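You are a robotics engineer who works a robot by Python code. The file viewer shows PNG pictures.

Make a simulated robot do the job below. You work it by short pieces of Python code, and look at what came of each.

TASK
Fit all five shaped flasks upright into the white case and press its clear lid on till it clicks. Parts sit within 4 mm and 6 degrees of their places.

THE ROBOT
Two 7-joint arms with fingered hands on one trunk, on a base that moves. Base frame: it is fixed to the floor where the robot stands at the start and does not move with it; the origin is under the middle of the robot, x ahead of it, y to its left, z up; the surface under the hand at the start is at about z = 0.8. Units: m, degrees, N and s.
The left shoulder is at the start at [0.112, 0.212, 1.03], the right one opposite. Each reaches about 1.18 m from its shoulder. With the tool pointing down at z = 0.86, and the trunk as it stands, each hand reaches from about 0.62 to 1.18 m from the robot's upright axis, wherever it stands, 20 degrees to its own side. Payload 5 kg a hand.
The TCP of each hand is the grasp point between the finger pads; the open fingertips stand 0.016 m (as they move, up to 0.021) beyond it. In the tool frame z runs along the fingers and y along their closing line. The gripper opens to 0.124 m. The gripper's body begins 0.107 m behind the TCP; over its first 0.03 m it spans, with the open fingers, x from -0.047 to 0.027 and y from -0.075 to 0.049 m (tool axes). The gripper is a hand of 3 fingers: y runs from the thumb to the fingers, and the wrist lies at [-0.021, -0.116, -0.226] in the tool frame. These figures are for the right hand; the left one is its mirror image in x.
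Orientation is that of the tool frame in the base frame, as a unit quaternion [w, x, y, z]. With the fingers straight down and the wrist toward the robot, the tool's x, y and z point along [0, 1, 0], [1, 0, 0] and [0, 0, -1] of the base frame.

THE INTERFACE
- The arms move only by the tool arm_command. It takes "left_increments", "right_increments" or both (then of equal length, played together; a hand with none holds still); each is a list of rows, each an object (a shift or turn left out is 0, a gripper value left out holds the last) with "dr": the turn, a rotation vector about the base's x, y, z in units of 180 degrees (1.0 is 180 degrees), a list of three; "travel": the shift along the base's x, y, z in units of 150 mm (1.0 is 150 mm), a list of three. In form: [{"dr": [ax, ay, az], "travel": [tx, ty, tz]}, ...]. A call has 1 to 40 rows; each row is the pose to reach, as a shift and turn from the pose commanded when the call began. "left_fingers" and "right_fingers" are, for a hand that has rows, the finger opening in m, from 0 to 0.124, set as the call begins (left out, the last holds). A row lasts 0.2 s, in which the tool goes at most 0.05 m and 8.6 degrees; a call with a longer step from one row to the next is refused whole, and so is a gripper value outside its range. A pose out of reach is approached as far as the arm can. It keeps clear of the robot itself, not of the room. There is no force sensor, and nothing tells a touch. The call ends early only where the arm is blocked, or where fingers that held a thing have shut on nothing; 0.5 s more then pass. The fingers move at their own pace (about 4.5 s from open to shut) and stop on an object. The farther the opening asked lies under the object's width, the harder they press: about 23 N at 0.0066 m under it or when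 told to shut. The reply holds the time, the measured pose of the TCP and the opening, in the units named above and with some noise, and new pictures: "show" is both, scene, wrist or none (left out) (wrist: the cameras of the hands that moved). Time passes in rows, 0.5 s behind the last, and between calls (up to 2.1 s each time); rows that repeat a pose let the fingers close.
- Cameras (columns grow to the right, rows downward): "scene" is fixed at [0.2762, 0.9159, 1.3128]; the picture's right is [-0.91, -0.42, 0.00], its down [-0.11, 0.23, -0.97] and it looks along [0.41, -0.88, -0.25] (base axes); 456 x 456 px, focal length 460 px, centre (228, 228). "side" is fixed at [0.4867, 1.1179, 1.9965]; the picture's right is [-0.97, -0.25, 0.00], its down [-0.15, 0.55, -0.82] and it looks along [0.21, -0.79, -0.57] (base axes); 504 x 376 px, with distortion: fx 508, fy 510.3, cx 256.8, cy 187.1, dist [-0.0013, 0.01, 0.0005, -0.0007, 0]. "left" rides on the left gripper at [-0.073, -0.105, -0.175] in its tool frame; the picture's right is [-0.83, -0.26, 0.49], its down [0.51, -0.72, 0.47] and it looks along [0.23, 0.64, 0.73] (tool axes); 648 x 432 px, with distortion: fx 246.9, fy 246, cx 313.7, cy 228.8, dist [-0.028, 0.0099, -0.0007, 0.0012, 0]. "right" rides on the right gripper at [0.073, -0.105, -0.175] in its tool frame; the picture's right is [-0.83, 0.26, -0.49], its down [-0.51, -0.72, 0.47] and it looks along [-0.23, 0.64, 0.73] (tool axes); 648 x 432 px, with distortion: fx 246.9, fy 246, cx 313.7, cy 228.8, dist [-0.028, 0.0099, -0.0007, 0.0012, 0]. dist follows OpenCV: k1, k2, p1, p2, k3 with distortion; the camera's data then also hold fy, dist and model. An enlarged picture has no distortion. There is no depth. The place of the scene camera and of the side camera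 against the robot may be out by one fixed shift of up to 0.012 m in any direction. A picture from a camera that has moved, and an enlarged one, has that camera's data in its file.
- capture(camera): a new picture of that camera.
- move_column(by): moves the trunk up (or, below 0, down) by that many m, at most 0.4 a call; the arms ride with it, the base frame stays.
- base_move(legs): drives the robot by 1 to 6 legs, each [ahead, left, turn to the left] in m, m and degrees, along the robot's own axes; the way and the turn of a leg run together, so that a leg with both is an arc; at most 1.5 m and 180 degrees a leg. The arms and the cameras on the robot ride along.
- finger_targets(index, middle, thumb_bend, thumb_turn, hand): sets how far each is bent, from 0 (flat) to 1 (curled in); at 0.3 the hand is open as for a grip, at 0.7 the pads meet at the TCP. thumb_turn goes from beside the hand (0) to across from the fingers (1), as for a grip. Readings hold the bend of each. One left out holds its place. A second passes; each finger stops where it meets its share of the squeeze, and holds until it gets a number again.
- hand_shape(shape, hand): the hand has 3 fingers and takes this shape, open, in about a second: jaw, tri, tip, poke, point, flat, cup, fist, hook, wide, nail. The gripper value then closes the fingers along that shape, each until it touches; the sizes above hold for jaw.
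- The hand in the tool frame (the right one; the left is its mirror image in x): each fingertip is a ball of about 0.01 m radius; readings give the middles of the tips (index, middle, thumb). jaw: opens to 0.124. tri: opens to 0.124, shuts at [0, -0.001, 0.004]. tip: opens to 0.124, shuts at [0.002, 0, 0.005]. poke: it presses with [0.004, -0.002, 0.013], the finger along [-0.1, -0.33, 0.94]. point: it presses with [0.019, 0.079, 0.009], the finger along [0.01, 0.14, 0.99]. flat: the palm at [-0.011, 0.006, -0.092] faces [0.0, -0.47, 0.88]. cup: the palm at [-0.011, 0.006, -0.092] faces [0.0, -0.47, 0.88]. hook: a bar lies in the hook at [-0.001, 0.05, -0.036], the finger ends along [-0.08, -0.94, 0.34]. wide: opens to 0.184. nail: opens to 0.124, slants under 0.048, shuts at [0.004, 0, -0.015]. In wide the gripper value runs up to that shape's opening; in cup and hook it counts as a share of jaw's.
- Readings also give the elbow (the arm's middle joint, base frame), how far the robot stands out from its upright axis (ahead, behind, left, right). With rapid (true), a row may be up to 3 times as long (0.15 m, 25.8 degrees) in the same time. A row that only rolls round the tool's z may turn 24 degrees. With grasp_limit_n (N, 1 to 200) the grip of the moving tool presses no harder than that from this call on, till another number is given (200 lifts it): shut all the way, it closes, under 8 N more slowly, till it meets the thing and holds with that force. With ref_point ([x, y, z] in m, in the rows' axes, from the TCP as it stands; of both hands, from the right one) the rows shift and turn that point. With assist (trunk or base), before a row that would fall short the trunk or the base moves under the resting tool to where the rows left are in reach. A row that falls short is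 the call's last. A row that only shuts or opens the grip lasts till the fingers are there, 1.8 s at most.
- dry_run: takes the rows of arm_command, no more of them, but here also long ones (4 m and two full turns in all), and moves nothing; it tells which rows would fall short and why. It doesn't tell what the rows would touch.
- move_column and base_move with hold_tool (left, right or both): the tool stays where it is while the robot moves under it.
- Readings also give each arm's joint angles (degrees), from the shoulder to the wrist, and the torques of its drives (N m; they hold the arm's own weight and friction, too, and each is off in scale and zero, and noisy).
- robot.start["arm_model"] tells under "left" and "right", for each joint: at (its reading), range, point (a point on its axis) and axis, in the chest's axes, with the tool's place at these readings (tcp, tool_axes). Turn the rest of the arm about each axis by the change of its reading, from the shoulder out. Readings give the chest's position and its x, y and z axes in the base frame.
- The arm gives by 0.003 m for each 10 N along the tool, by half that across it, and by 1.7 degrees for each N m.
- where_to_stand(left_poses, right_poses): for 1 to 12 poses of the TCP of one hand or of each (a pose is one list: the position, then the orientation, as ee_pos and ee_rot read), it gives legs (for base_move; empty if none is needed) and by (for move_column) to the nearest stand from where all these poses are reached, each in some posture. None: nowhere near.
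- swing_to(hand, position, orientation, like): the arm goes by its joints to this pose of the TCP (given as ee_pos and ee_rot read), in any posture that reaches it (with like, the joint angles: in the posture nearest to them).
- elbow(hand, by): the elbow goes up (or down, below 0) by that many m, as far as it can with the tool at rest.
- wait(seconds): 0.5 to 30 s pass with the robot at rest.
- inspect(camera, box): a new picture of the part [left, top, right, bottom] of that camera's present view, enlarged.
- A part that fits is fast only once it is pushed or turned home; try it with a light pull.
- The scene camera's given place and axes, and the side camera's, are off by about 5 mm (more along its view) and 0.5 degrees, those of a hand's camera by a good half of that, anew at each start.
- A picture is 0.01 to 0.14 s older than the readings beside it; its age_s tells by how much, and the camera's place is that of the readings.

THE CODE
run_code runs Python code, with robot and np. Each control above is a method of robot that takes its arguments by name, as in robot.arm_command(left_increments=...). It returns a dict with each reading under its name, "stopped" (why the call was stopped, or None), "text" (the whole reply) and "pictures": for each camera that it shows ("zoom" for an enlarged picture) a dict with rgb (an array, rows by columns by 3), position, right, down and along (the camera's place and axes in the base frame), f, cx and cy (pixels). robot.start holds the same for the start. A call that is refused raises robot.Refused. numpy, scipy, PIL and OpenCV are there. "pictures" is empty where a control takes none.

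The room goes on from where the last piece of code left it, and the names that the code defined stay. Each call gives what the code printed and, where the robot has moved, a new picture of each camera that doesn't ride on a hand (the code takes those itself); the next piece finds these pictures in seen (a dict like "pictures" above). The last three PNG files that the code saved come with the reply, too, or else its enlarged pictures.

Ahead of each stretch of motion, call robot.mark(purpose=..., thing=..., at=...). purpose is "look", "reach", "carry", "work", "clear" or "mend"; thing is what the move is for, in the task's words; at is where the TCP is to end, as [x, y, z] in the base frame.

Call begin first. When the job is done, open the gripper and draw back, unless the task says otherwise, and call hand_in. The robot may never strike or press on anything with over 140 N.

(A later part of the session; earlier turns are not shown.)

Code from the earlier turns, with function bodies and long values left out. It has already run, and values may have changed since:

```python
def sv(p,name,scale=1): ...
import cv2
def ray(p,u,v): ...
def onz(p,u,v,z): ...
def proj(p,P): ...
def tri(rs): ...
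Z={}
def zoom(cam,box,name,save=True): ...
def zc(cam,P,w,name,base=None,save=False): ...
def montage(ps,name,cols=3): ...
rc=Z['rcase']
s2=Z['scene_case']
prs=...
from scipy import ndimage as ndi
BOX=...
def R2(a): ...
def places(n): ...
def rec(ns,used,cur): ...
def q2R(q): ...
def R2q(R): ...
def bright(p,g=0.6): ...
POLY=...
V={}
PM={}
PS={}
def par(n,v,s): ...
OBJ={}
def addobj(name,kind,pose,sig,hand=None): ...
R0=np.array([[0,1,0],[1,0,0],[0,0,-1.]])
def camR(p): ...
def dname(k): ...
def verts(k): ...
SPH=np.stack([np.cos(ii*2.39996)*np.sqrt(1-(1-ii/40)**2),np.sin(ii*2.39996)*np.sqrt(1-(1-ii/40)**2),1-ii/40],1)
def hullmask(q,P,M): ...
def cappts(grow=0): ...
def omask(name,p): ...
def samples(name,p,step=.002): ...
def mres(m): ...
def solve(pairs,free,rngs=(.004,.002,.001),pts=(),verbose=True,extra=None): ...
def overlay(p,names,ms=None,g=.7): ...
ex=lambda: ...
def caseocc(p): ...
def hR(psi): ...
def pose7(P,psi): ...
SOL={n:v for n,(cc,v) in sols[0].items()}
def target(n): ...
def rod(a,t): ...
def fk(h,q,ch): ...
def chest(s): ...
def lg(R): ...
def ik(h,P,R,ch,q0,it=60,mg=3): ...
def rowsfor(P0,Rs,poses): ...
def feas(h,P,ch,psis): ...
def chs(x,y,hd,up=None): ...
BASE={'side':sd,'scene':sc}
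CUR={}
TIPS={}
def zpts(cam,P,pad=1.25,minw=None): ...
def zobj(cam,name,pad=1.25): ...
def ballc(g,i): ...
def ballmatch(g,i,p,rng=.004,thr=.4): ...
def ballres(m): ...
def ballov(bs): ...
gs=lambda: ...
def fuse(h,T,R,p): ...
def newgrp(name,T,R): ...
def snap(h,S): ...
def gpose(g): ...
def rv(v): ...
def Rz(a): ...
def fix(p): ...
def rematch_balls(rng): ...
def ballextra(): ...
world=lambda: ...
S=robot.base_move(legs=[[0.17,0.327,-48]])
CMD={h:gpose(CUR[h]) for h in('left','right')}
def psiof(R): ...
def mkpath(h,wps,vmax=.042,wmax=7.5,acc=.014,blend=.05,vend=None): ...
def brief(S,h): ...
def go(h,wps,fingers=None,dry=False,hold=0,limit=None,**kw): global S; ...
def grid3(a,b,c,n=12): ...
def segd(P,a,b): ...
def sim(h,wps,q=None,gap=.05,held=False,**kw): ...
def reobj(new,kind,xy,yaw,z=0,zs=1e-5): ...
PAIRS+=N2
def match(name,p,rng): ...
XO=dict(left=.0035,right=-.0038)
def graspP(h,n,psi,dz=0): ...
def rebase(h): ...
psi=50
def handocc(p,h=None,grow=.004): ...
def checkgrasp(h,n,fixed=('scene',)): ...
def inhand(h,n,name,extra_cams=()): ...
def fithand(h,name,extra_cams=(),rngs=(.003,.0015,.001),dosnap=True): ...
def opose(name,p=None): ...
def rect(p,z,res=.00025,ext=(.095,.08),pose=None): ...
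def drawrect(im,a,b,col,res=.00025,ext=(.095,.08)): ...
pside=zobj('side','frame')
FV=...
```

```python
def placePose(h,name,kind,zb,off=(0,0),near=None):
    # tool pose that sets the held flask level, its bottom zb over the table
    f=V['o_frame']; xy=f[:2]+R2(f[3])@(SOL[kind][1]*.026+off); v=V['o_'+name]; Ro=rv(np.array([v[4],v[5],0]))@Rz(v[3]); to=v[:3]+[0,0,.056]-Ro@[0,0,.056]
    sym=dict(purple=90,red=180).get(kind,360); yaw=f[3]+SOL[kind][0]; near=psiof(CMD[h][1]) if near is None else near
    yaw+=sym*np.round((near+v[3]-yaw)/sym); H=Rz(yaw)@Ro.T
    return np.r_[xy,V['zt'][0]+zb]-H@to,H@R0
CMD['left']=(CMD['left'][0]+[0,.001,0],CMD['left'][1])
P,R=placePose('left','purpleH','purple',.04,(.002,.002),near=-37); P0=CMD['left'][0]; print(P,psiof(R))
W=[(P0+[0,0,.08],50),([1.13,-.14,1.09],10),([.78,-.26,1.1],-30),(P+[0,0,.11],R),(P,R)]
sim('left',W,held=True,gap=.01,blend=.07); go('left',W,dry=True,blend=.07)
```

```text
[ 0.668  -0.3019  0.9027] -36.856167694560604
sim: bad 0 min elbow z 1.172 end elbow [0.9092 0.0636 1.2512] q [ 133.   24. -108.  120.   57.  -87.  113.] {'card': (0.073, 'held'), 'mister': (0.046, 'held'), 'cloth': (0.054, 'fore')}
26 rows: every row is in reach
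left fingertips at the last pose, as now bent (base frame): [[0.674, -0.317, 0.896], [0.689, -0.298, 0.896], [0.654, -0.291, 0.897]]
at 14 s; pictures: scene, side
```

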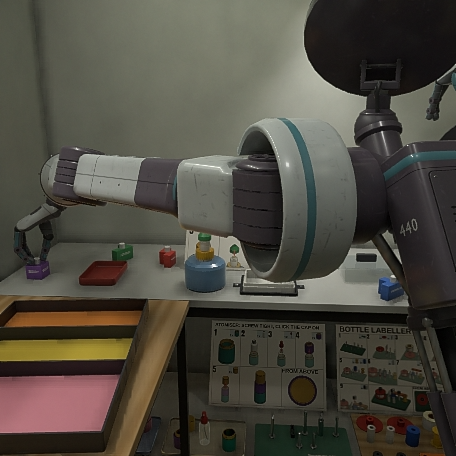

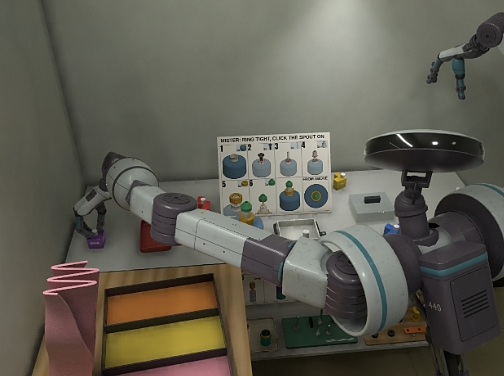

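```python
W=[(P0+[0,0,.08],50),([1.13,-.16,1.09],28),([.78,-.26,1.1],-25),(P+[0,0,.11],R),(P,R)]
sim('left',W,held=True,gap=.01,blend=.07)
robot.mark(purpose='carry',thing='purple soap flask',at=placePose('left','purpleH','purple',.003,near=-37)[0].tolist())
go('left',W,blend=.07)
pp=fithand('left','purpleH')
def heldocc(p,name,grow=8):
    M,C=omask(name,p); return cv2.dilate(M|C,np.ones((grow,grow),np.uint8))
PLACED=[]
def lookcase(h,held=None,verbose=2):
    g=CUR[h]; p=zobj(h,'frame'); o=handocc(p,grow=.006)
    if held: o|=heldocc(p,held)
    pf=dict(p); pf['occ']=o|caseocc(p)
    for n in PLACED: pf['occ']|=heldocc(p,n)
    ms=solve([('frame',pf)],['g_'+g],rngs=(.004,.002,.001),verbose=verbose)
    return pf,ms
def rimov(im,p,a=.065,b=.052,z=.030,col=(255,0,0)):
    t,R=opose('frame'); P=[[x,s*b,z] for x in np.arange(-a,a+1e-6,a/20) for s in(-1,1)]+[[s*a,y,z] for y in np.arange(-b,b+1e-6,b/16) for s in(-1,1)]
    for u in proj(fix(p),np.array(P)@R.T+t): cv2.circle(im,tuple(np.round(u*16).astype(int).tolist()),12,col,-1,cv2.LINE_AA,4)
    return im
pf,ms=lookcase('left','purpleH')
montage([BASE['left'],rimov(overlay(pf,['frame','purpleH'],ms),pf)],'m2.png',2)
def incase(name,p):
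    t,R=opose(name,p); f=V['o_frame']; k=OBJ[name]['kind']; Rf=Rz(f[3]); d=Rf.T@(t-[f[0],f[1],V['zt'][0]]); Rl=Rf.T@R
    s=SOL.get(k,(0,np.zeros(2))); sym=dict(purple=90,red=180,knob=180).get(k,360); yaw=(np.degrees(np.arctan2(Rl[1,0],Rl[0,0]))-s[0]+sym/2)%sym-sym/2
    d[:2]-=s[1]*.026; print(name,'off its place (mm) u,w, bottom z:',(d*1e3).round(2),'yaw %.2f'%yaw,'lean u,w',np.degrees(Rl[:2,2]).round(2)); return d,yaw
incase('purpleH',pf)
```

```text
sim: bad 0 min elbow z 1.172 end elbow [0.9109 0.0645 1.2445] q [ 132.   24. -107.  120.   57.  -88.  113.] {'card': (0.073, 'held'), 'mister': (0.048, 'held'), 'cloth': (0.103, 'fore')}
stopped None t 19.8 pos [0.6687, -0.3002, 0.9014] cmd [ 0.668  -0.3019  0.9027] rot err [ 0.08  0.12 -0.06] gap 0.0062 
 tips [[-0.0079, 0.0098, 0.0052], [0.0166, 0.0163, 0.0053], [0.0001, -0.0153, 0.0025]] [0.69, 0.67, 0.67, 1.0] 
 q [132.9, 23.6, -108.1, 120.2, 57.1, -86.3, 113.5] tau [58.02, -0.68, 20.0, -0.83, -1.79, -0.39, -0.03] elbow [0.9081, 0.0675, 1.2564] chest [0.3252, 0.1711, 1.1857]
 * left joints allow a turn about the tool's z of [260.0, -70.0]
purpleH/left8 n51 0.03mm
o_purpleH [  0.0014   0.0058  -0.0624 -37.2628   0.1458   2.5911] +- [0.0014 0.0007 0.0024 0.3513 0.47   0.6367]
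frame/left8 n112 0.09mm
g_left8 [-0.0006 -0.0009 -0.0004 -0.0201  0.0047  0.0417] +- [0.0002 0.0002 0.0007 0.077  0.0783 0.054 ]
purpleH off its place (mm) u,w, bottom z: [ 2.58  5.01 38.78] yaw -4.61 lean u,w [ 1.35 -2.34]
at 20 s; pictures: scene, side, m1.png, m2.png
```

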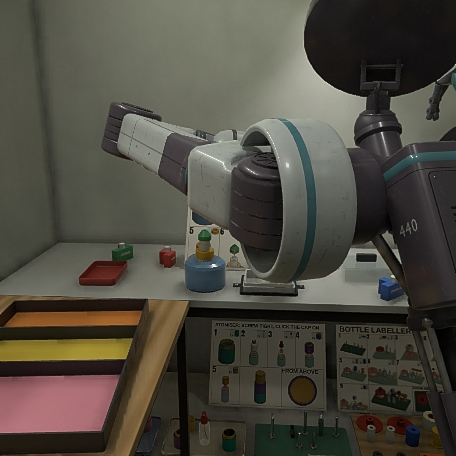

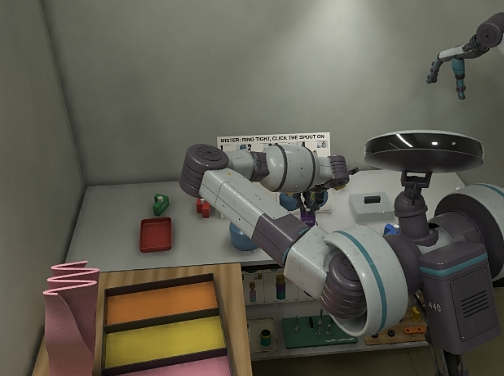

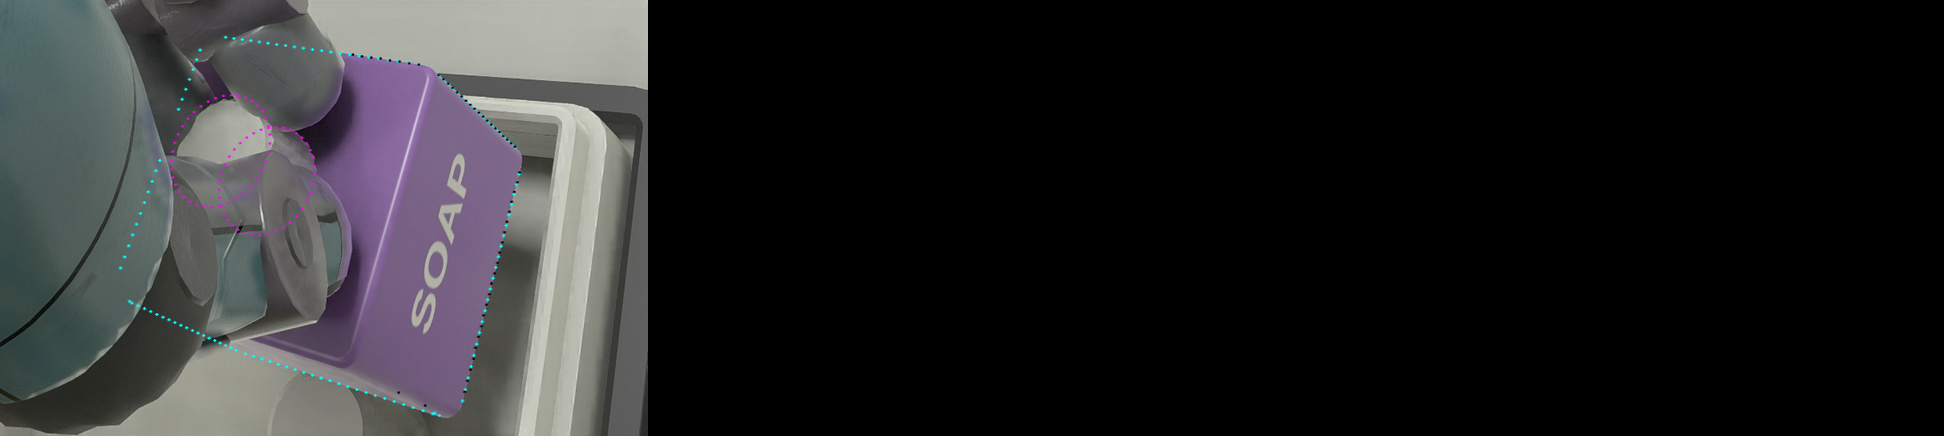

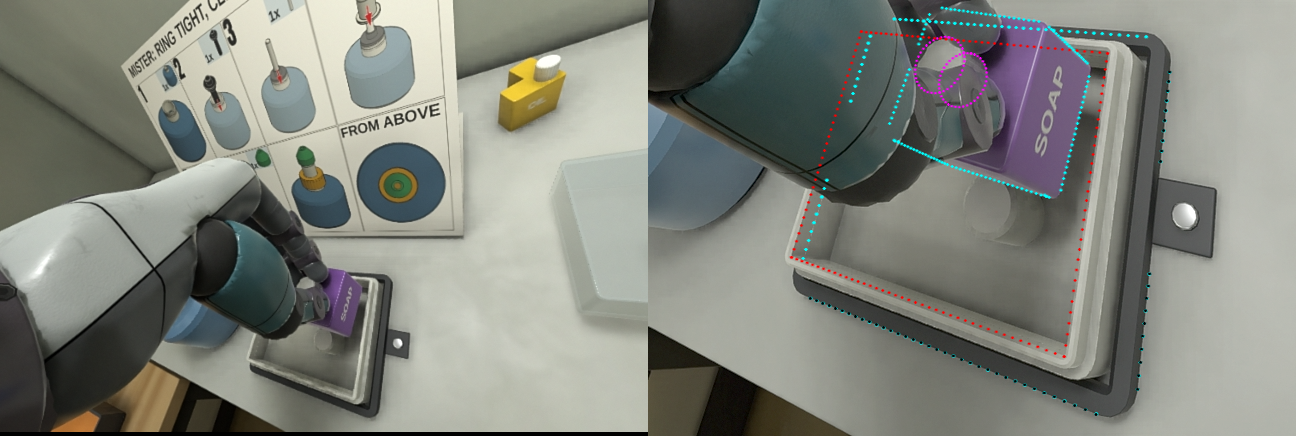

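```python
snap('right',S)
ref=[(n,zobj('right',n)) for n in('yellow','blue')]; solve(ref,['g_'+CUR['right']],rngs=(.004,.002,.001),verbose=2)
g=CUR['left']; t,_=opose('purpleH',pf)
qs=zpts('side',t+[0,0,.02],minw=64); qr=zpts('right',t+[0,0,.02],minw=120); qc=zpts('scene',t+[0,0,.0],minw=70)
for q in(qs,qr,qc):
    if q: q['hg']=g
montage([overlay(q,['purpleH']) for q in(qs,qr,qc) if q],'m1.png')
```

```text
yellow/right9 n117 0.18mm | blue/right9 n151 0.22mm
g_right9 [ 0.0006 -0.0007  0.      0.0487 -0.0487 -0.025 ] +- [0.0004 0.0005 0.0003 0.0529 0.0509 0.0208]
at 20 s; pictures: m1.png
```

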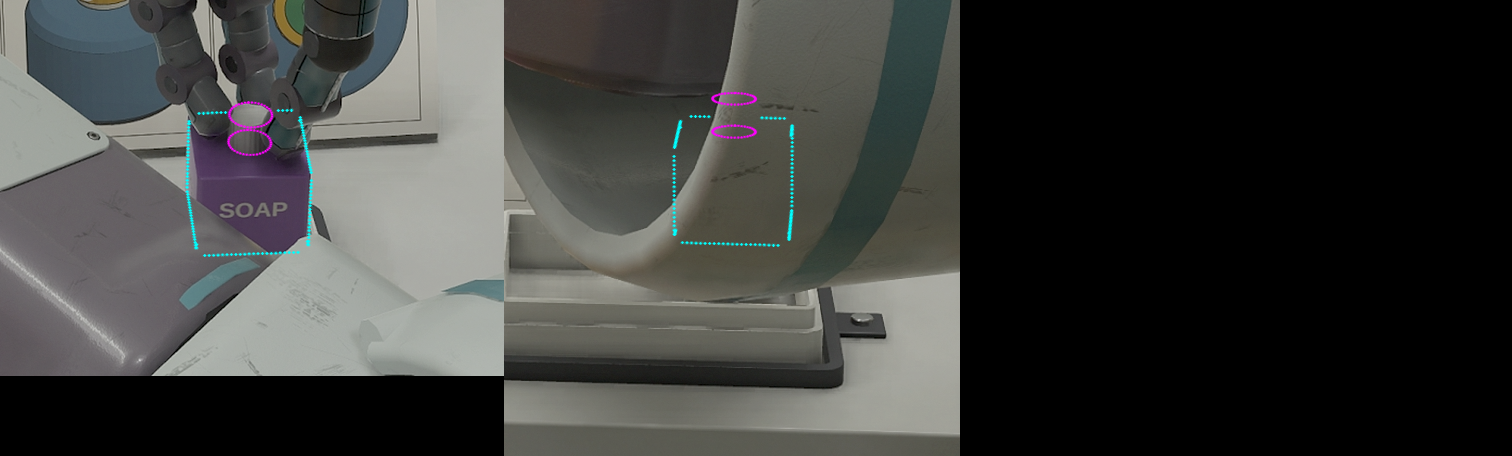

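```python
match0=match
def match(name,p,rng):
    m=match0(name,p,rng)
    if not p.get('faint') or rng>.00101 or m is None: return m
    As,uv,nr=samples(name,p); used=np.linalg.norm(As.reshape(len(As),1,-1)-m['A'].reshape(1,len(m['A']),-1),axis=2).min(1)<1e-9
    good=np.abs(mres(m))*m['mpp']<.0007; used[np.where(used)[0][~good]]=False
    for k in('A','m','n'): m[k]=m[k][good]
    As,uv,nr=As[~used],uv[~used],nr[~used]
    if len(uv)==0: return m
    if 'Fs' not in p: p['Fs']=ndi.gaussian_filter(np.array(p['rgb'],float),(1,1,0))
    F=p['Fs']; H,W=F.shape[:2]; Rg=max(2.5,.0008/m['mpp']); s=np.arange(-Rg,Rg,.25); P=uv[:,None]+s[None,:,None]*nr[:,None]; te=np.stack([-nr[:,1],nr[:,0]],1)[:,None]
    at=lambda P:np.mean([np.stack([ndi.map_coordinates(F[...,c],[Q[...,1],Q[...,0]],order=1,mode='nearest') for c in range(3)],-1) for Q in(P-3*te,P,P+3*te)],0)
    gq=np.linalg.norm(at(P+nr[:,None])-at(P-nr[:,None]),axis=-1); j=gq.argmax(1); ok=(j>0)&(j<len(s)-1)&(gq.max(1)>5); mm=uv+s[j][:,None]*nr
    if 'occ' in p:
        o=np.round(mm).astype(int).clip([0,0],[W-1,H-1]); ok&=p['occ'][o[:,1],o[:,0]]==0
    m['A']=np.r_[m['A'],As[ok]]; m['m']=np.r_[m['m'],mm[ok]]; m['n']=np.r_[m['n'],nr[ok]]
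    return m
p=pp[0][1]; p['faint']=True; p['occ'][140:345,:345]=1
qs['occ']=np.zeros(qs['rgb'].shape[:2],np.uint8); qs['occ'][188:,:270]=1; qs['occ'][232:]=1; qs['occ'][:160,196:]=1
ms=solve([('purpleH',p),('purpleH',qs),('frame',pf)],['o_purpleH','g_'+g],rngs=(.0015,.001,.001,.0007),verbose=2)
incase('purpleH',pf)
montage([overlay(p,['purpleH'],ms),overlay(qs,['purpleH'],ms)],'m1.png',2)
```

```text
purpleH/left8 n65 0.05mm | purpleH/side n27 0.25mm | frame/left8 n112 0.11mm
o_purpleH [  0.0019   0.0059  -0.0629 -37.3671   0.2345   2.9118] +- [0.0003 0.0003 0.0005 0.2619 0.4125 0.3558]
g_left8 [-0.0006 -0.0008 -0.0006 -0.0164  0.0186  0.0451] +- [0.0002 0.0002 0.0006 0.077  0.0776 0.0536]
purpleH off its place (mm) u,w, bottom z: [ 2.86  5.02 38.03] yaw -4.72 lean u,w [ 1.46 -2.66]
at 20 s; pictures: m1.png
```

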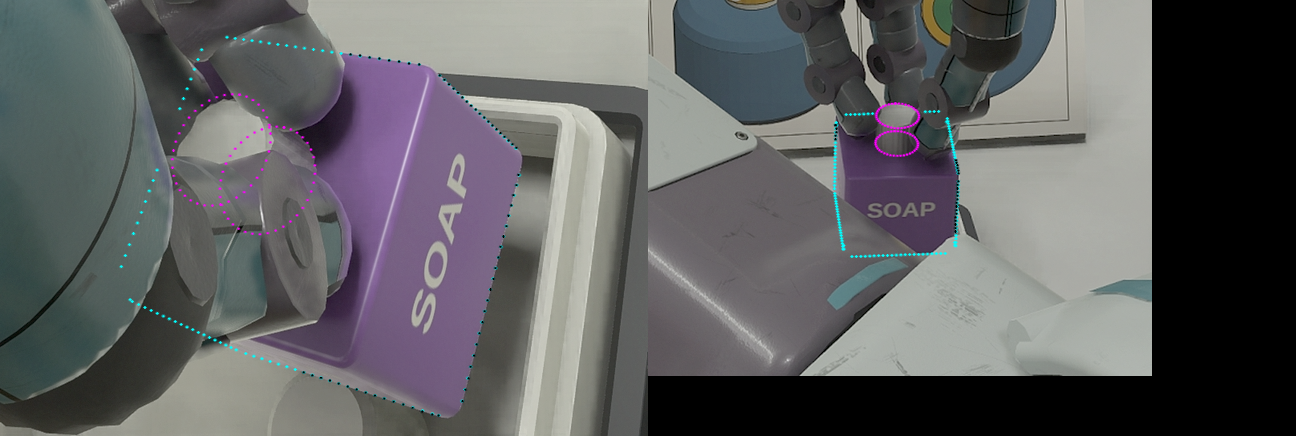

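```python
def rebase(h): CMD[h]=gpose(CUR[h])
def measure(h,name,side=False,occ=None):
    snap(h,S); g=CUR[h]; PM['o_'+name]=V['o_'+name].copy(); PS['o_'+name][:]=[.002,.002,.0015,5,3,3]
    p=zobj(h,name,1.25); p['occ']=handocc(p,grow=.003); p['faint']=True
    if occ: occ(p)
    solve([(name,p)],['o_'+name],rngs=(.004,.003,.0015),verbose=False)
    pf,_=lookcase(h,name,verbose=False)
    ms=solve([(name,p),('frame',pf)],['o_'+name,'g_'+g],rngs=(.001,.001,.0007),verbose=2)
    print('TCP',gpose(g)[0],'minus cmd',gpose(g)[0]-CMD[h][0]); incase(name,p)
    montage([overlay(p,[name],ms),rimov(overlay(pf,['frame']+PLACED,ms),pf)],'m1.png',2); return p,pf
rebase('left')
P,R=placePose('left','purpleH','purple',.0335,(.0012,.0005))
go('left',[(P,R)],acc=.008)
p,pf=measure('left','purpleH')
```

```text
stopped None t 20.9 pos [0.6654, -0.3045, 0.8966] cmd [ 0.6653 -0.3044  0.8972] rot err [-0.25  0.05 -0.43] gap 0.0067 
 tips [[-0.0079, 0.0098, 0.0052], [0.0161, 0.0146, 0.0047], [-0.0002, -0.0157, 0.0025]] [0.69, 0.67, 0.67, 1.0] 
 q [132.3, 21.3, -108.6, 120.1, 55.1, -90.5, 119.4] tau [58.62, -1.65, 18.58, -0.89, -1.79, -0.72, -0.13] elbow [0.9028, 0.0496, 1.2474] chest [0.3253, 0.1715, 1.1857]
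 * left joints allow a turn about the tool's z of [80.0, -60.0]
purpleH/left10 n63 0.04mm | frame/left10 n116 0.12mm
o_purpleH [  0.0016   0.0058  -0.0626 -37.0469   0.2673   2.8209] +- [0.0006 0.0003 0.0008 0.2954 0.4273 0.523 ]
g_left10 [ 0.0001  0.0001 -0.0004  0.0005 -0.0112  0.0439] +- [0.0002 0.0002 0.0006 0.0768 0.0783 0.0553]
TCP [ 0.6654 -0.3047  0.8966] minus cmd [ 0.0001 -0.0003 -0.0006]
purpleH off its place (mm) u,w, bottom z: [ 0.89 -0.04 33.26] yaw -0.01 lean u,w [0.04 0.3 ]
at 21 s; pictures: scene, side, m1.png
```

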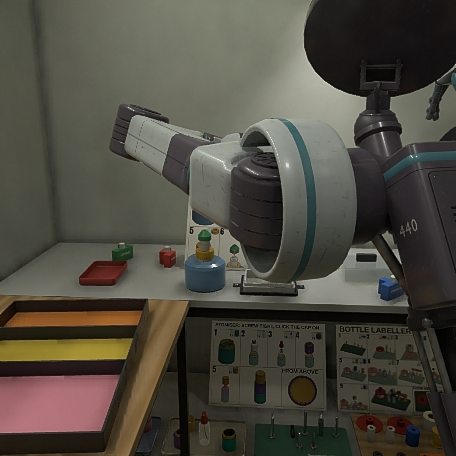

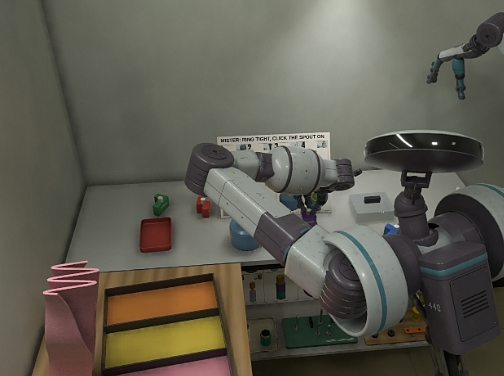

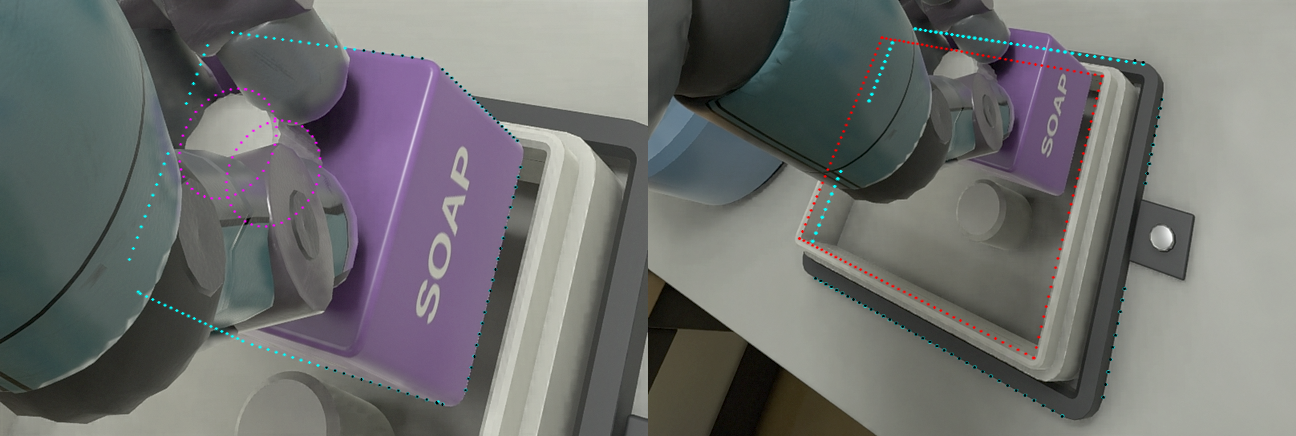

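```python
def relmove(h,name,p,zb,off):
    # wanted tool pose, shifted by the present difference between command and measurement
    kind=OBJ[name]['kind']; P,R=placePose(h,name,kind,zb,off); T,Rt=gpose(CUR[h]); return P+CMD[h][0]-T,R@Rt.T@CMD[h][1]
W=[relmove('left','purpleH',p,.029,(.0009,.0004)),relmove('left','purpleH',p,.02,(.0007,.0003)),relmove('left','purpleH',p,.0043,(-.0002,0))]
go('left',W,acc=.004,vmax=.007,blend=.003)
p,pf=measure('left','purpleH')
```

```text
stopped None t 22.1 pos [0.6642, -0.3057, 0.8677] cmd [ 0.6643 -0.3051  0.8682] rot err [-0.28 -0.26 -0.02] gap 0.0066 
 tips [[-0.0079, 0.0098, 0.0052], [0.0155, 0.0134, 0.004], [-0.0002, -0.0157, 0.0025]] [0.69, 0.67, 0.67, 1.0] 
 q [130.2, 20.3, -110.4, 119.0, 52.9, -90.0, 120.6] tau [57.66, 0.07, 20.47, -0.81, -1.8, -0.71, 0.02] elbow [0.9012, 0.0388, 1.2322] chest [0.3252, 0.1712, 1.1858]
 * left joints allow a turn about the tool's z of [80.0, -60.0]
purpleH/left11 n58 0.07mm | frame/left11 n112 0.02mm
o_purpleH [  0.0007   0.0056  -0.0613 -38.7983   1.3471  -1.7989] +- [0.0005 0.0004 0.0008 0.3385 0.5975 0.5527]
g_left11 [ 0.0007 -0.0001  0.0002 -0.0013 -0.0128  0.0101] +- [0.0002 0.0003 0.0006 0.0771 0.0787 0.055 ]
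TCP [ 0.6644 -0.3067  0.8681] minus cmd [ 0.     -0.0017 -0.0001]
purpleH off its place (mm) u,w, bottom z: [ 2.33 -3.5   6.16] yaw -1.52 lean u,w [-3.88  3.07]
at 22 s; pictures: scene, side, m1.png
```

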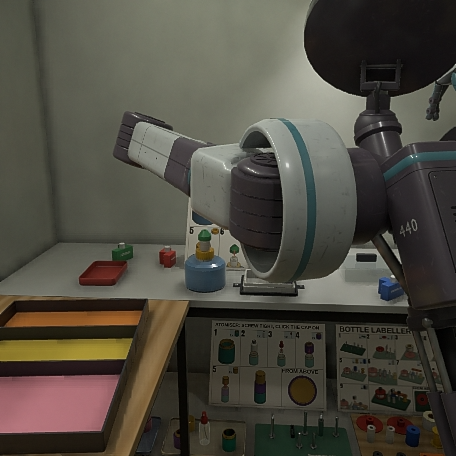

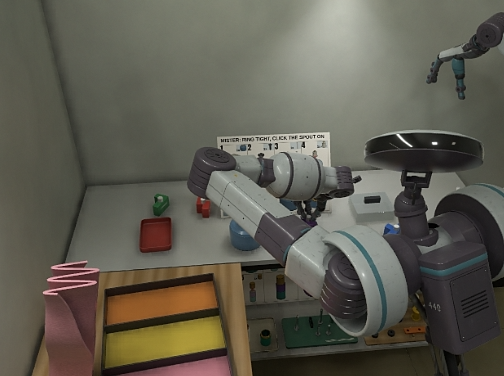

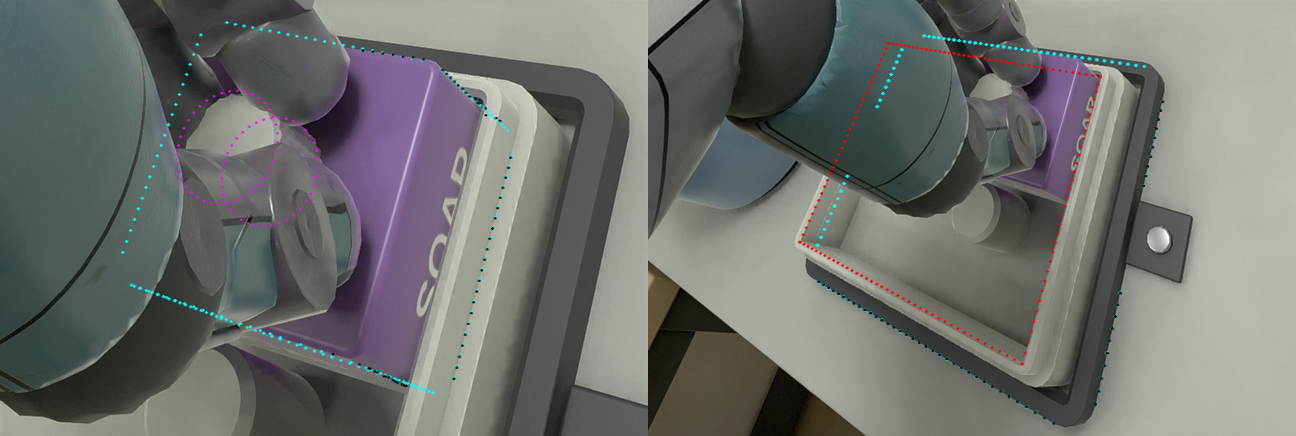

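```python
samples0=samples
def inpoly(k,xy,grow=0):
    d=V['dims']; o=np.zeros(xy.shape[:-1],bool)
    for a,b,c,e in BOX[k]: o|=(xy[...,0]>a*d[0]+d[1]-grow)&(xy[...,0]<b*d[0]-d[1]+grow)&(xy[...,1]>c*d[0]+d[1]-grow)&(xy[...,1]<e*d[0]-d[1]+grow)
    return o
def samples(name,p,step=.002):
    As,uv,nr=samples0(name,p,step); k=OBJ[name]['kind']
    if k not in POLY or len(uv)==0: return As,uv,nr
    t,R=opose(name,p); tf,Rf=opose('frame')
    if np.linalg.norm((t-tf)[:2])>.1: return As,uv,nr
    Pw=(As@V['dims'])@R.T+t; ow=fix(p)['position']; P=(Pw-tf)@Rf; o=(ow-tf)@Rf
    X=P+(o-P)*((.0315-P[:,2])/(o[2]-P[:,2]))[:,None]; ok=~((P[:,2]<.0315)&((np.abs(X[:,0])>.0635)|(np.abs(X[:,1])>.0505)))
    d=ow-Pw; d/=np.linalg.norm(d,axis=1)[:,None]; Q=Pw[:,None]+np.arange(.002,.12,.001)[None,:,None]*d[:,None]
    L=(Q-tf)@Rf; ok&=~((np.linalg.norm(L[...,:2]-[-.026,.013],axis=-1)<.013)&(L[...,2]<.033)).any(1)
    for n in p.setdefault('placed',list(PLACED)):
        if OBJ[n]['kind']==k: continue
        tn,Rn=opose(n); L=(Q-tn)@Rn
        ok&=~((inpoly(OBJ[n]['kind'],L[...,:2],.0007)&(L[...,2]<.0455))|((np.linalg.norm(L[...,:2],axis=-1)<.011)&(L[...,2]<.062))).any(1)
    return As[ok],uv[ok],nr[ok]
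def addplaced(k,z=.004):
    xy,yaw=target(k); addobj(k+'C',k,[*xy,z,yaw,0,0],[.002,.002,.002,3,1e-3,1e-3]); PLACED.append(k+'C')
def gR(psi,tilt=2): return Rz(psi)@rv(np.array([0,-tilt,0.]))@R0
print('thumb dz',(gR(0)@[0,-.017,0])[2])
def graspP(h,n,psi,dz=0):
    return np.r_[V['o_'+n][:2],V['zt'][0]+.045+.0153+dz]-hR(psi)@[XO[h],.0008,0]
XO=dict(left=.003,right=-.0033)
def release(h,thing,gap=.034):
    global S
    robot.mark(purpose='clear',thing=thing,at=(CMD[h][0]+[0,0,.06]).tolist())
    S=robot.arm_command(**{h+'_increments':[{}],h+'_fingers':gap}); brief(S,h)
psi=-68; P0=CMD['left'][0]
W=[(P0+[0,0,.1],CMD['left'][1]),([.78,-.27,1.06],-40),([1.1,-.24,1.06],-60),(graspP('left','green',psi,.11),gR(psi)),(graspP('left','green',psi,.028),gR(psi))]
sim('left',W,gap=.035,blend=.07); go('left',W,dry=True,blend=.07)
release('left','purple soap flask')
addplaced('purple'); snap('left',S); pf,_=lookcase('left',verbose=False); p=zobj('left','purpleC'); p['occ']=handocc(p,grow=.003); p['faint']=True
ms=solve([('purpleC',p)],['o_purpleC'],rngs=(.002,.001)); incase('purpleC',p); montage([overlay(p,['purpleC'],ms),rimov(overlay(pf,['frame']),pf)],'m1.png',2)
```

```text
thumb dz -0.0005932914439425166
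sim: bad 0 min elbow z 1.164 end elbow [0.9698 0.218  1.1635] q [120.  44. -97.  58.  98. -44.  -7.] {'card': (0.085, 'fing'), 'mister': (0.076, 'tip'), 'cloth': (0.048, 'fore')}
21 rows: every row is in reach
left fingertips at the last pose, as now bent (base frame): [[1.222, -0.293, 0.884], [1.245, -0.288, 0.885], [1.22, -0.266, 0.885]]
stopped None t 23.6 pos [0.6643, -0.3056, 0.8679] cmd [ 0.6643 -0.3051  0.8682] rot err [-0.28 -0.26 -0.02] gap 0.0346 
 tips [[-0.0084, 0.0259, 0.0051], [0.0165, 0.0275, 0.0038], [0.0001, -0.0275, 0.0033]] [0.59, 0.59, 0.59, 1.0] 
 q [130.2, 20.3, -110.4, 119.0, 52.9, -90.0, 120.6] tau [57.77, -0.89, 19.77, -0.6, -1.68, -0.71, 0.12] elbow [0.9012, 0.0388, 1.2322] chest [0.3251, 0.1714, 1.1859]
 * left joints allow a turn about the tool's z of [80.0, -60.0]
purpleC/left12 n21 0.03mm
o_purpleC [ 0.6681 -0.3019  0.0036 20.5924  0.      0.    ] +- [0.0006 0.0002 0.0009 0.6151 0.001  0.001 ]
purpleC off its place (mm) u,w, bottom z: [-1.25  0.12  3.59] yaw 0.15 lean u,w [0. 0.]
at 24 s; pictures: scene, side, m1.png
```

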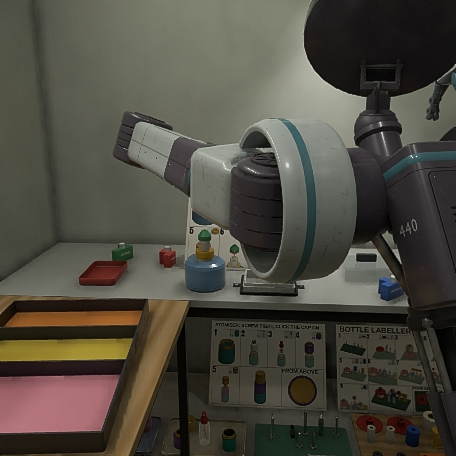

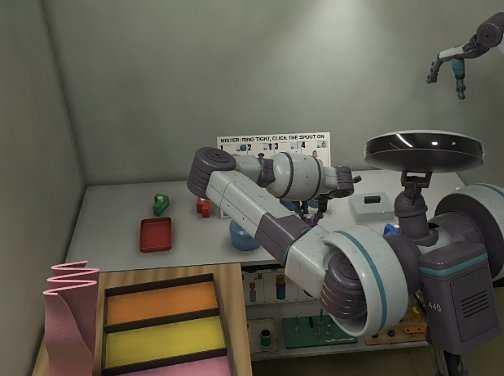

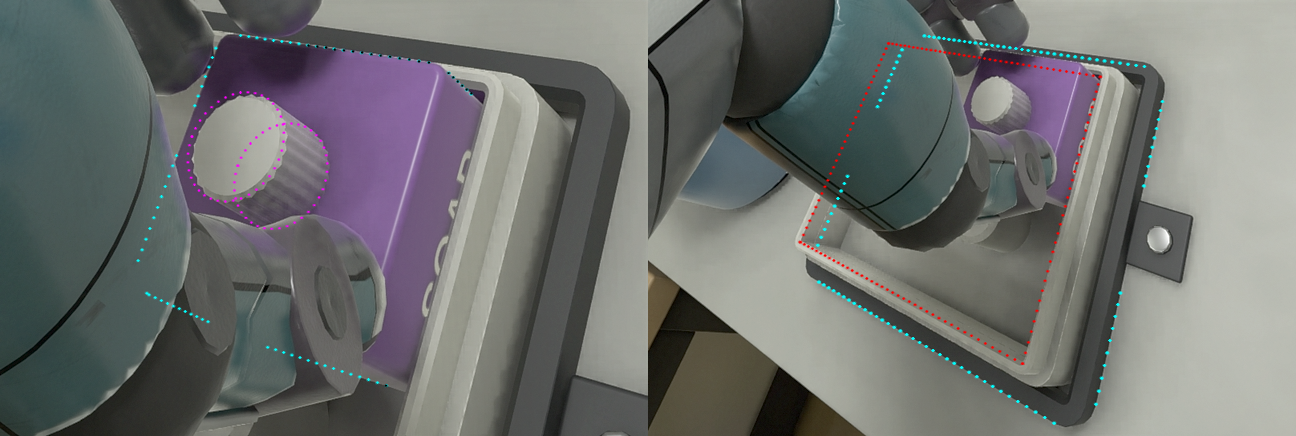

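```python
W=[(P0+[0,0,.1],CMD['left'][1]),([.78,-.29,1.06],-38),([1.12,-.265,1.06],-55),(graspP('left','green',psi,.11),gR(psi)),(graspP('left','green',psi,.028),gR(psi))]
sim('left',W,gap=.035,blend=.07)
robot.mark(purpose='reach',thing='green lotion flask',at=graspP('left','green',psi).tolist())
go('left',W,blend=.07)
def pregrasp(h,n,fixed=('scene',),occ=None):
    snap(h,S); g=CUR[h]; p=zobj(h,n,1.4); p['occ']=handocc(p,grow=.003); p['faint']=True
    ms=solve([(n,p)],['g_'+g],rngs=(.004,.002,.001),verbose=2)
    T,R=gpose(g); t,_=opose(n); print('TCP',T,'minus cmd',T-CMD[h][0],'cap base from TCP (level axes)',hR(psiof(R)).T@(t+[0,0,.045]-T))
    ims=[overlay(p,[n],ms)]+[overlay(zobj(c,n,1.3),[n]) for c in fixed]
    return p,ims
p,ims=pregrasp('left','green')
q=zobj('side','frame'); ims.append(rimov(overlay(q,PLACED),q)); montage(ims,'m1.png')
```

```text
sim: bad 0 min elbow z 1.161 end elbow [0.9696 0.2183 1.1613] q [120.  44. -96.  58.  97. -44.  -7.] {'card': (0.085, 'fing'), 'mister': (0.087, 'tip'), 'cloth': (0.074, 'fore')}
stopped None t 28.3 pos [1.2274, -0.2803, 0.8897] cmd [ 1.2255 -0.28    0.8892] rot err [-0.22 -0.    0.03] gap 0.0349 
 tips [[-0.0084, 0.0259, 0.0051], [0.0157, 0.0256, 0.0057], [0.0001, -0.0275, 0.0033]] [0.59, 0.59, 0.59, 1.0] 
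 q [119.5, 43.9, -95.5, 57.8, 96.9, -44.6, -7.0] tau [69.81, -0.59, 19.08, -0.64, 0.05, 1.79, -0.28] elbow [0.9691, 0.2181, 1.1589] chest [0.3261, 0.1716, 1.1866]
 * left joints allow a turn about the tool's z of [40.0, -120.0]
green/left13 n95 0.10mm
g_left13 [-0.     -0.0001  0.0008 -0.0027 -0.0071  0.0092] +- [0.0002 0.0002 0.0003 0.0767 0.0781 0.0723]
TCP [ 1.2271 -0.2798  0.8901] minus cmd [0.0015 0.0002 0.001 ] cap base from TCP (level axes) [0.0015 0.0004 0.0443]
at 28 s; pictures: scene, side, m1.png
```

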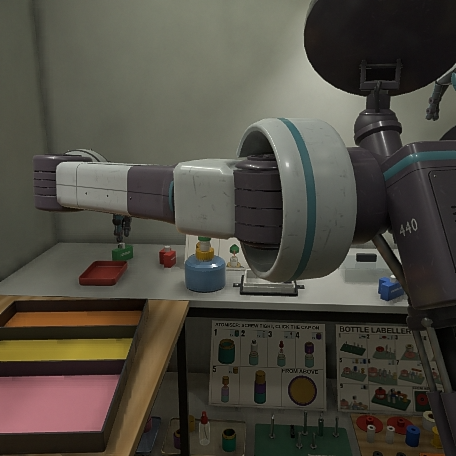

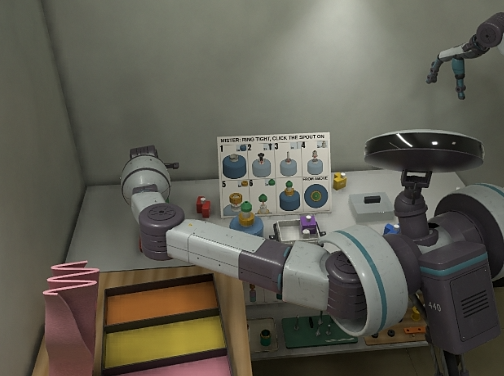

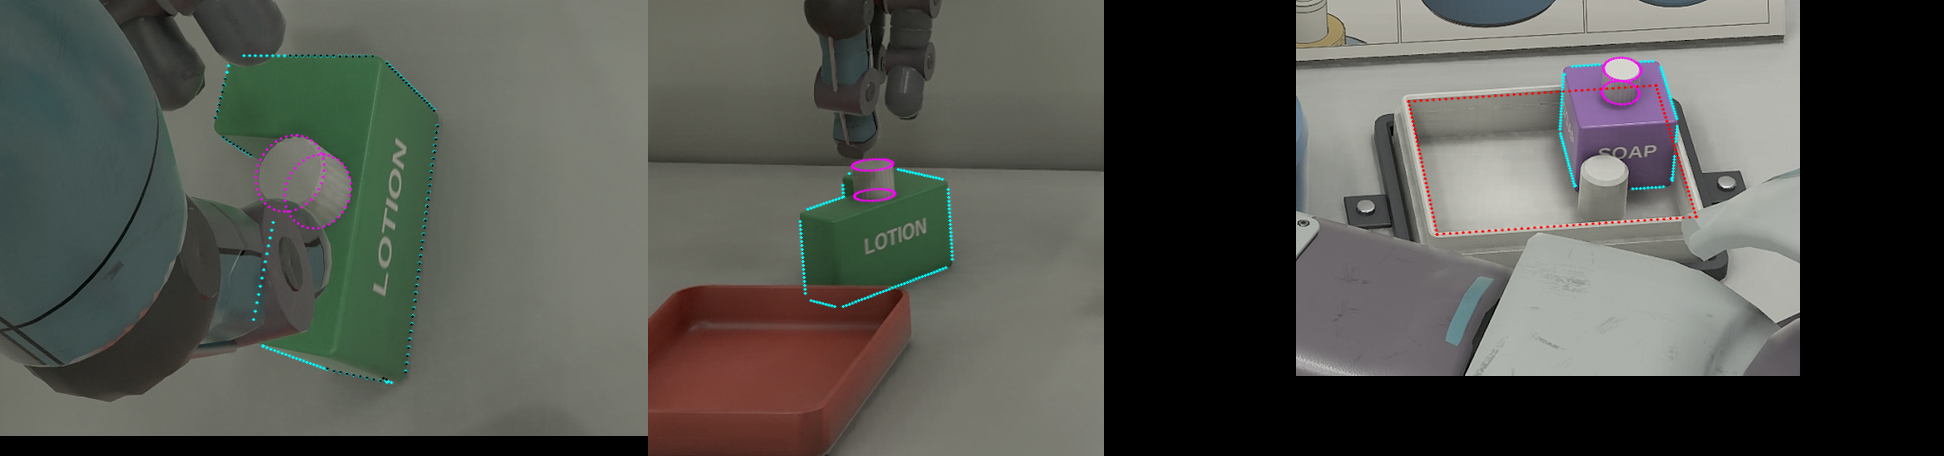

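```python
PAIRS.append(('green',p)); CP=[('purpleC',q)]
def grab(h,n,psi,limit=10):
    global S
    CMD[h]=(gpose(CUR[h])[0],CMD[h][1])
    go(h,[(graspP(h,n,psi),gR(psi))],acc=.008)
    S=robot.arm_command(**{h+'_increments':[{}],h+'_fingers':0.0,'grasp_limit_n':limit}); brief(S,h)
grab('left','green',psi)
pp=inhand('left','green','greenH',('scene',))
```

```text
stopped None t 29.5 pos [1.2247, -0.2816, 0.8609] cmd [ 1.2255 -0.28    0.8612] rot err [ 0.03 -0.07  0.01] gap 0.035 
 tips [[-0.0084, 0.0259, 0.0051], [0.0157, 0.0256, 0.0057], [0.0001, -0.0275, 0.0033]] [0.59, 0.59, 0.59, 1.0] 
 q [117.1, 43.5, -94.9, 57.3, 96.1, -42.8, -7.2] tau [65.76, 2.21, 16.69, 0.37, 0.02, 1.72, 0.03] elbow [0.9691, 0.2131, 1.1457] chest [0.3258, 0.1717, 1.1866]
 * left joints allow a turn about the tool's z of [40.0, -120.0]
stopped None t 31.6 pos [1.2245, -0.2814, 0.8608] cmd [ 1.2255 -0.28    0.8612] rot err [ 0.03 -0.07  0.01] gap 0.0097 
 tips [[-0.0083, 0.0103, 0.004], [0.0159, 0.0144, 0.0051], [-0.0002, -0.0173, 0.0024]] [0.7, 0.67, 0.66, 1.0] 
 q [117.1, 43.5, -94.9, 57.3, 96.2, -42.9, -7.2] tau [67.78, 1.51, 16.5, -1.09, -0.28, 1.48, -0.1] elbow [0.9691, 0.2131, 1.1457] chest [0.3257, 0.1717, 1.1866]
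 * left joints allow a turn about the tool's z of [40.0, -120.0]
greenH/left14 n58 0.04mm | greenH/scene n74 0.16mm
o_greenH [  0.       0.0051  -0.0597 -29.6835   0.0798   1.7588] +- [0.0007 0.0004 0.0009 0.2149 0.4563 0.5103]
g_left14 [ 0.001   0.0006  0.     -0.0022 -0.0095  0.0148] +- [0.0004 0.0006 0.0006 0.0792 0.0796 0.0784]
at 32 s; pictures: scene, side, m1.png
```

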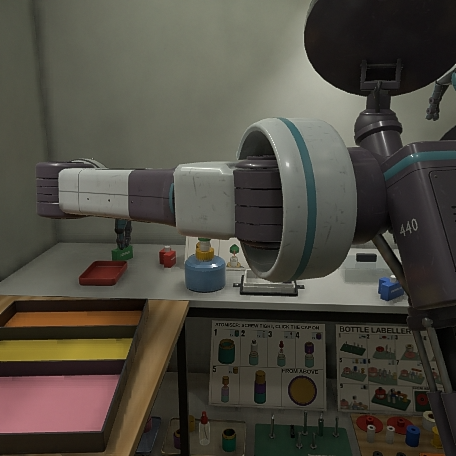

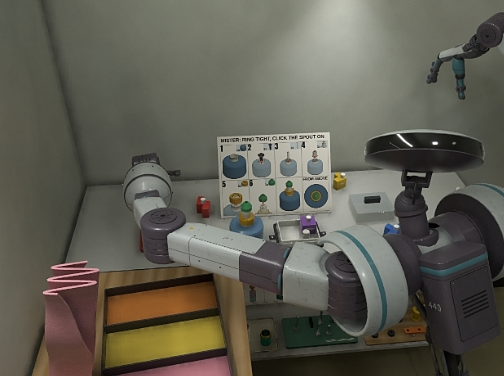

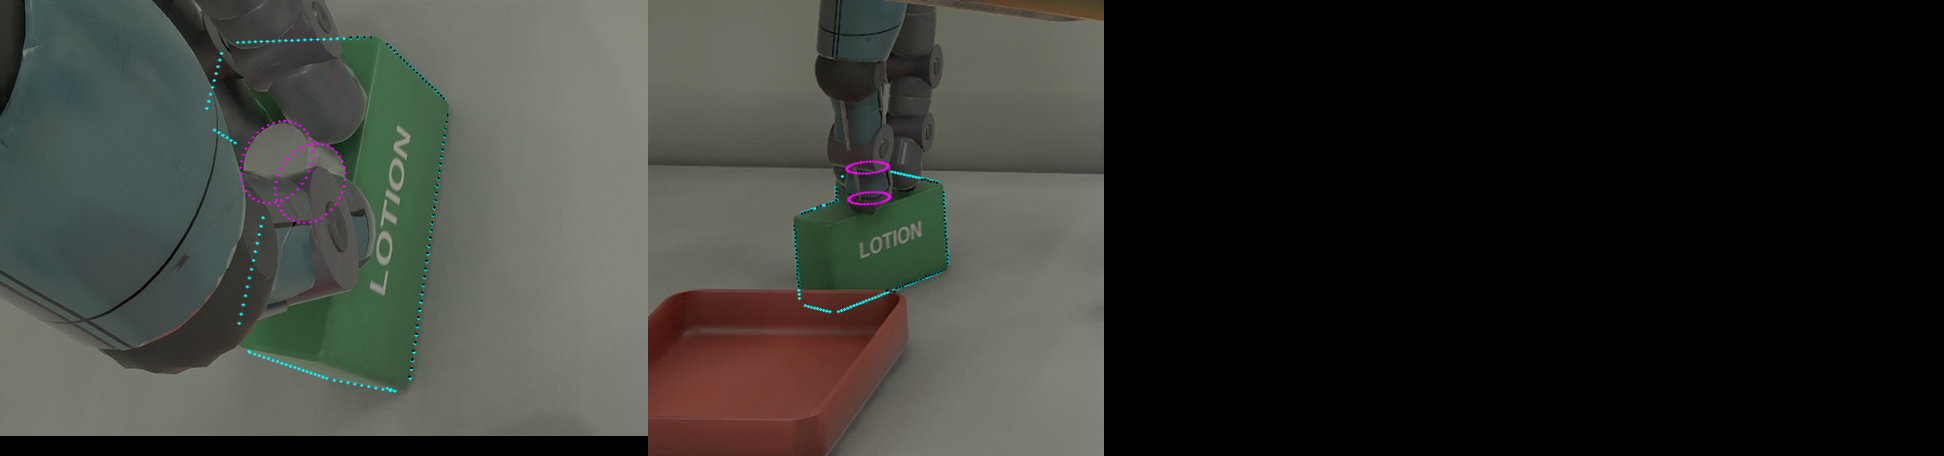

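```python
P,R=placePose('left','greenH','green',.055,(.0005,-.0003),near=-125); P0=CMD['left'][0]; print(P,psiof(R))
W=[(P0+[0,0,.1],CMD['left'][1]),([1.1,-.275,1.1],-62),([.78,-.25,1.11],-95),(P+[0,0,.1],R),(P,R)]
sim('left',W,held=True,gap=.01,blend=.07); go('left',W,dry=True,blend=.07)
```

```text
[ 0.6556 -0.2329  0.9155] -129.87435386155698
sim: bad 0 min elbow z 1.152 end elbow [0.972  0.2288 1.1815] q [123.  45. -97. 121.  92. -46.  -7.] {'card': (0.103, 'held'), 'mister': (0.066, 'held'), 'cloth': (0.059, 'fore')}
23 rows: every row is in reach
left fingertips at the last pose, as now bent (base frame): [[0.641, -0.236, 0.911], [0.658, -0.255, 0.91], [0.666, -0.221, 0.911]]
at 32 s; pictures: scene, side
```

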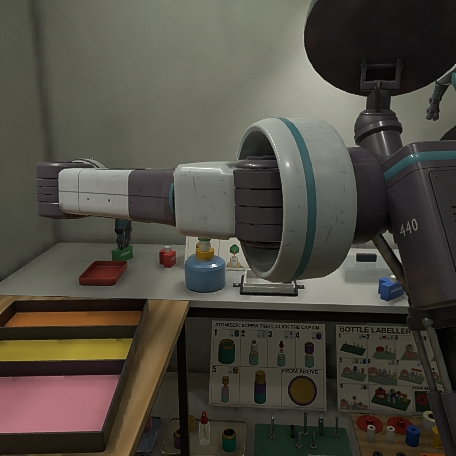

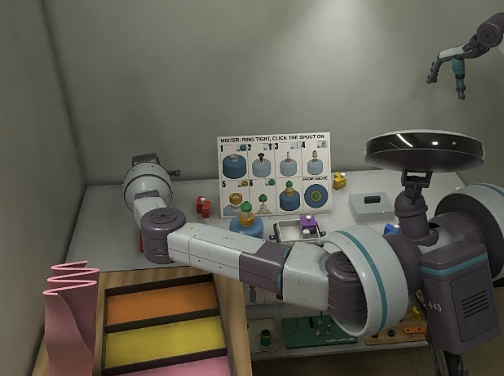

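```python
W=[(P0+[0,0,.1],CMD['left'][1]),([1.1,-.29,1.1],-68),([.78,-.28,1.11],-95),(P+[0,0,.1],R),(P,R)]
sim('left',W,held=True,gap=.01,blend=.07)
robot.mark(purpose='carry',thing='green lotion flask',at=(P-[0,0,.052]).tolist())
go('left',W,blend=.07)
p,pf=measure('left','greenH')
def sideview(h,name,p,cam='side',w=70):
    t,_=opose(name,p); q=zpts(cam,t+[0,0,.015],minw=w)
    if q: q['hg']=CUR[h]
    return q
qs=sideview('left','greenH',p); montage([overlay(qs,['greenH']+PLACED),BASE['left']],'m2.png',2)
```

```text
sim: bad 0 min elbow z 1.152 end elbow [0.972  0.229  1.1791] q [123.  45. -96. 121.  92. -46.  -7.] {'card': (0.089, 'held'), 'mister': (0.08, 'held'), 'cloth': (0.08, 'fore')}
stopped None t 36.7 pos [0.6547, -0.2349, 0.9134] cmd [ 0.6556 -0.2329  0.9155] rot err [-0.11  0.3  -0.15] gap 0.0083 
 tips [[-0.0087, 0.0093, 0.0052], [0.0159, 0.0144, 0.0051], [0.0001, -0.0162, 0.0032]] [0.7, 0.67, 0.66, 1.0] 
 q [122.1, 45.2, -96.5, 120.4, 92.3, -45.8, -7.6] tau [52.42, -1.86, 21.89, 0.19, 0.11, 1.93, -0.11] elbow [0.9706, 0.2266, 1.1785] chest [0.3254, 0.1724, 1.1874]
 * left joints allow a turn about the tool's z of [180.0, -150.0]
greenH/left15 n72 0.05mm | frame/left15 n106 0.13mm
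o_greenH [  0.001    0.0057  -0.0608 -28.92     0.7347   3.3847] +- [0.0007 0.0004 0.0006 0.3389 0.5383 0.7949]
g_left15 [ 0.0005  0.0004 -0.0004  0.0096 -0.0201 -0.0062] +- [0.0003 0.0002 0.0006 0.0782 0.0761 0.0606]
TCP [ 0.6554 -0.2346  0.9129] minus cmd [-0.0002 -0.0017 -0.0027]
greenH off its place (mm) u,w, bottom z: [ 0.51 -2.6  51.28] yaw 0.68 lean u,w [-1.5  -0.28]
at 37 s; pictures: scene, side, m1.png, m2.png
```

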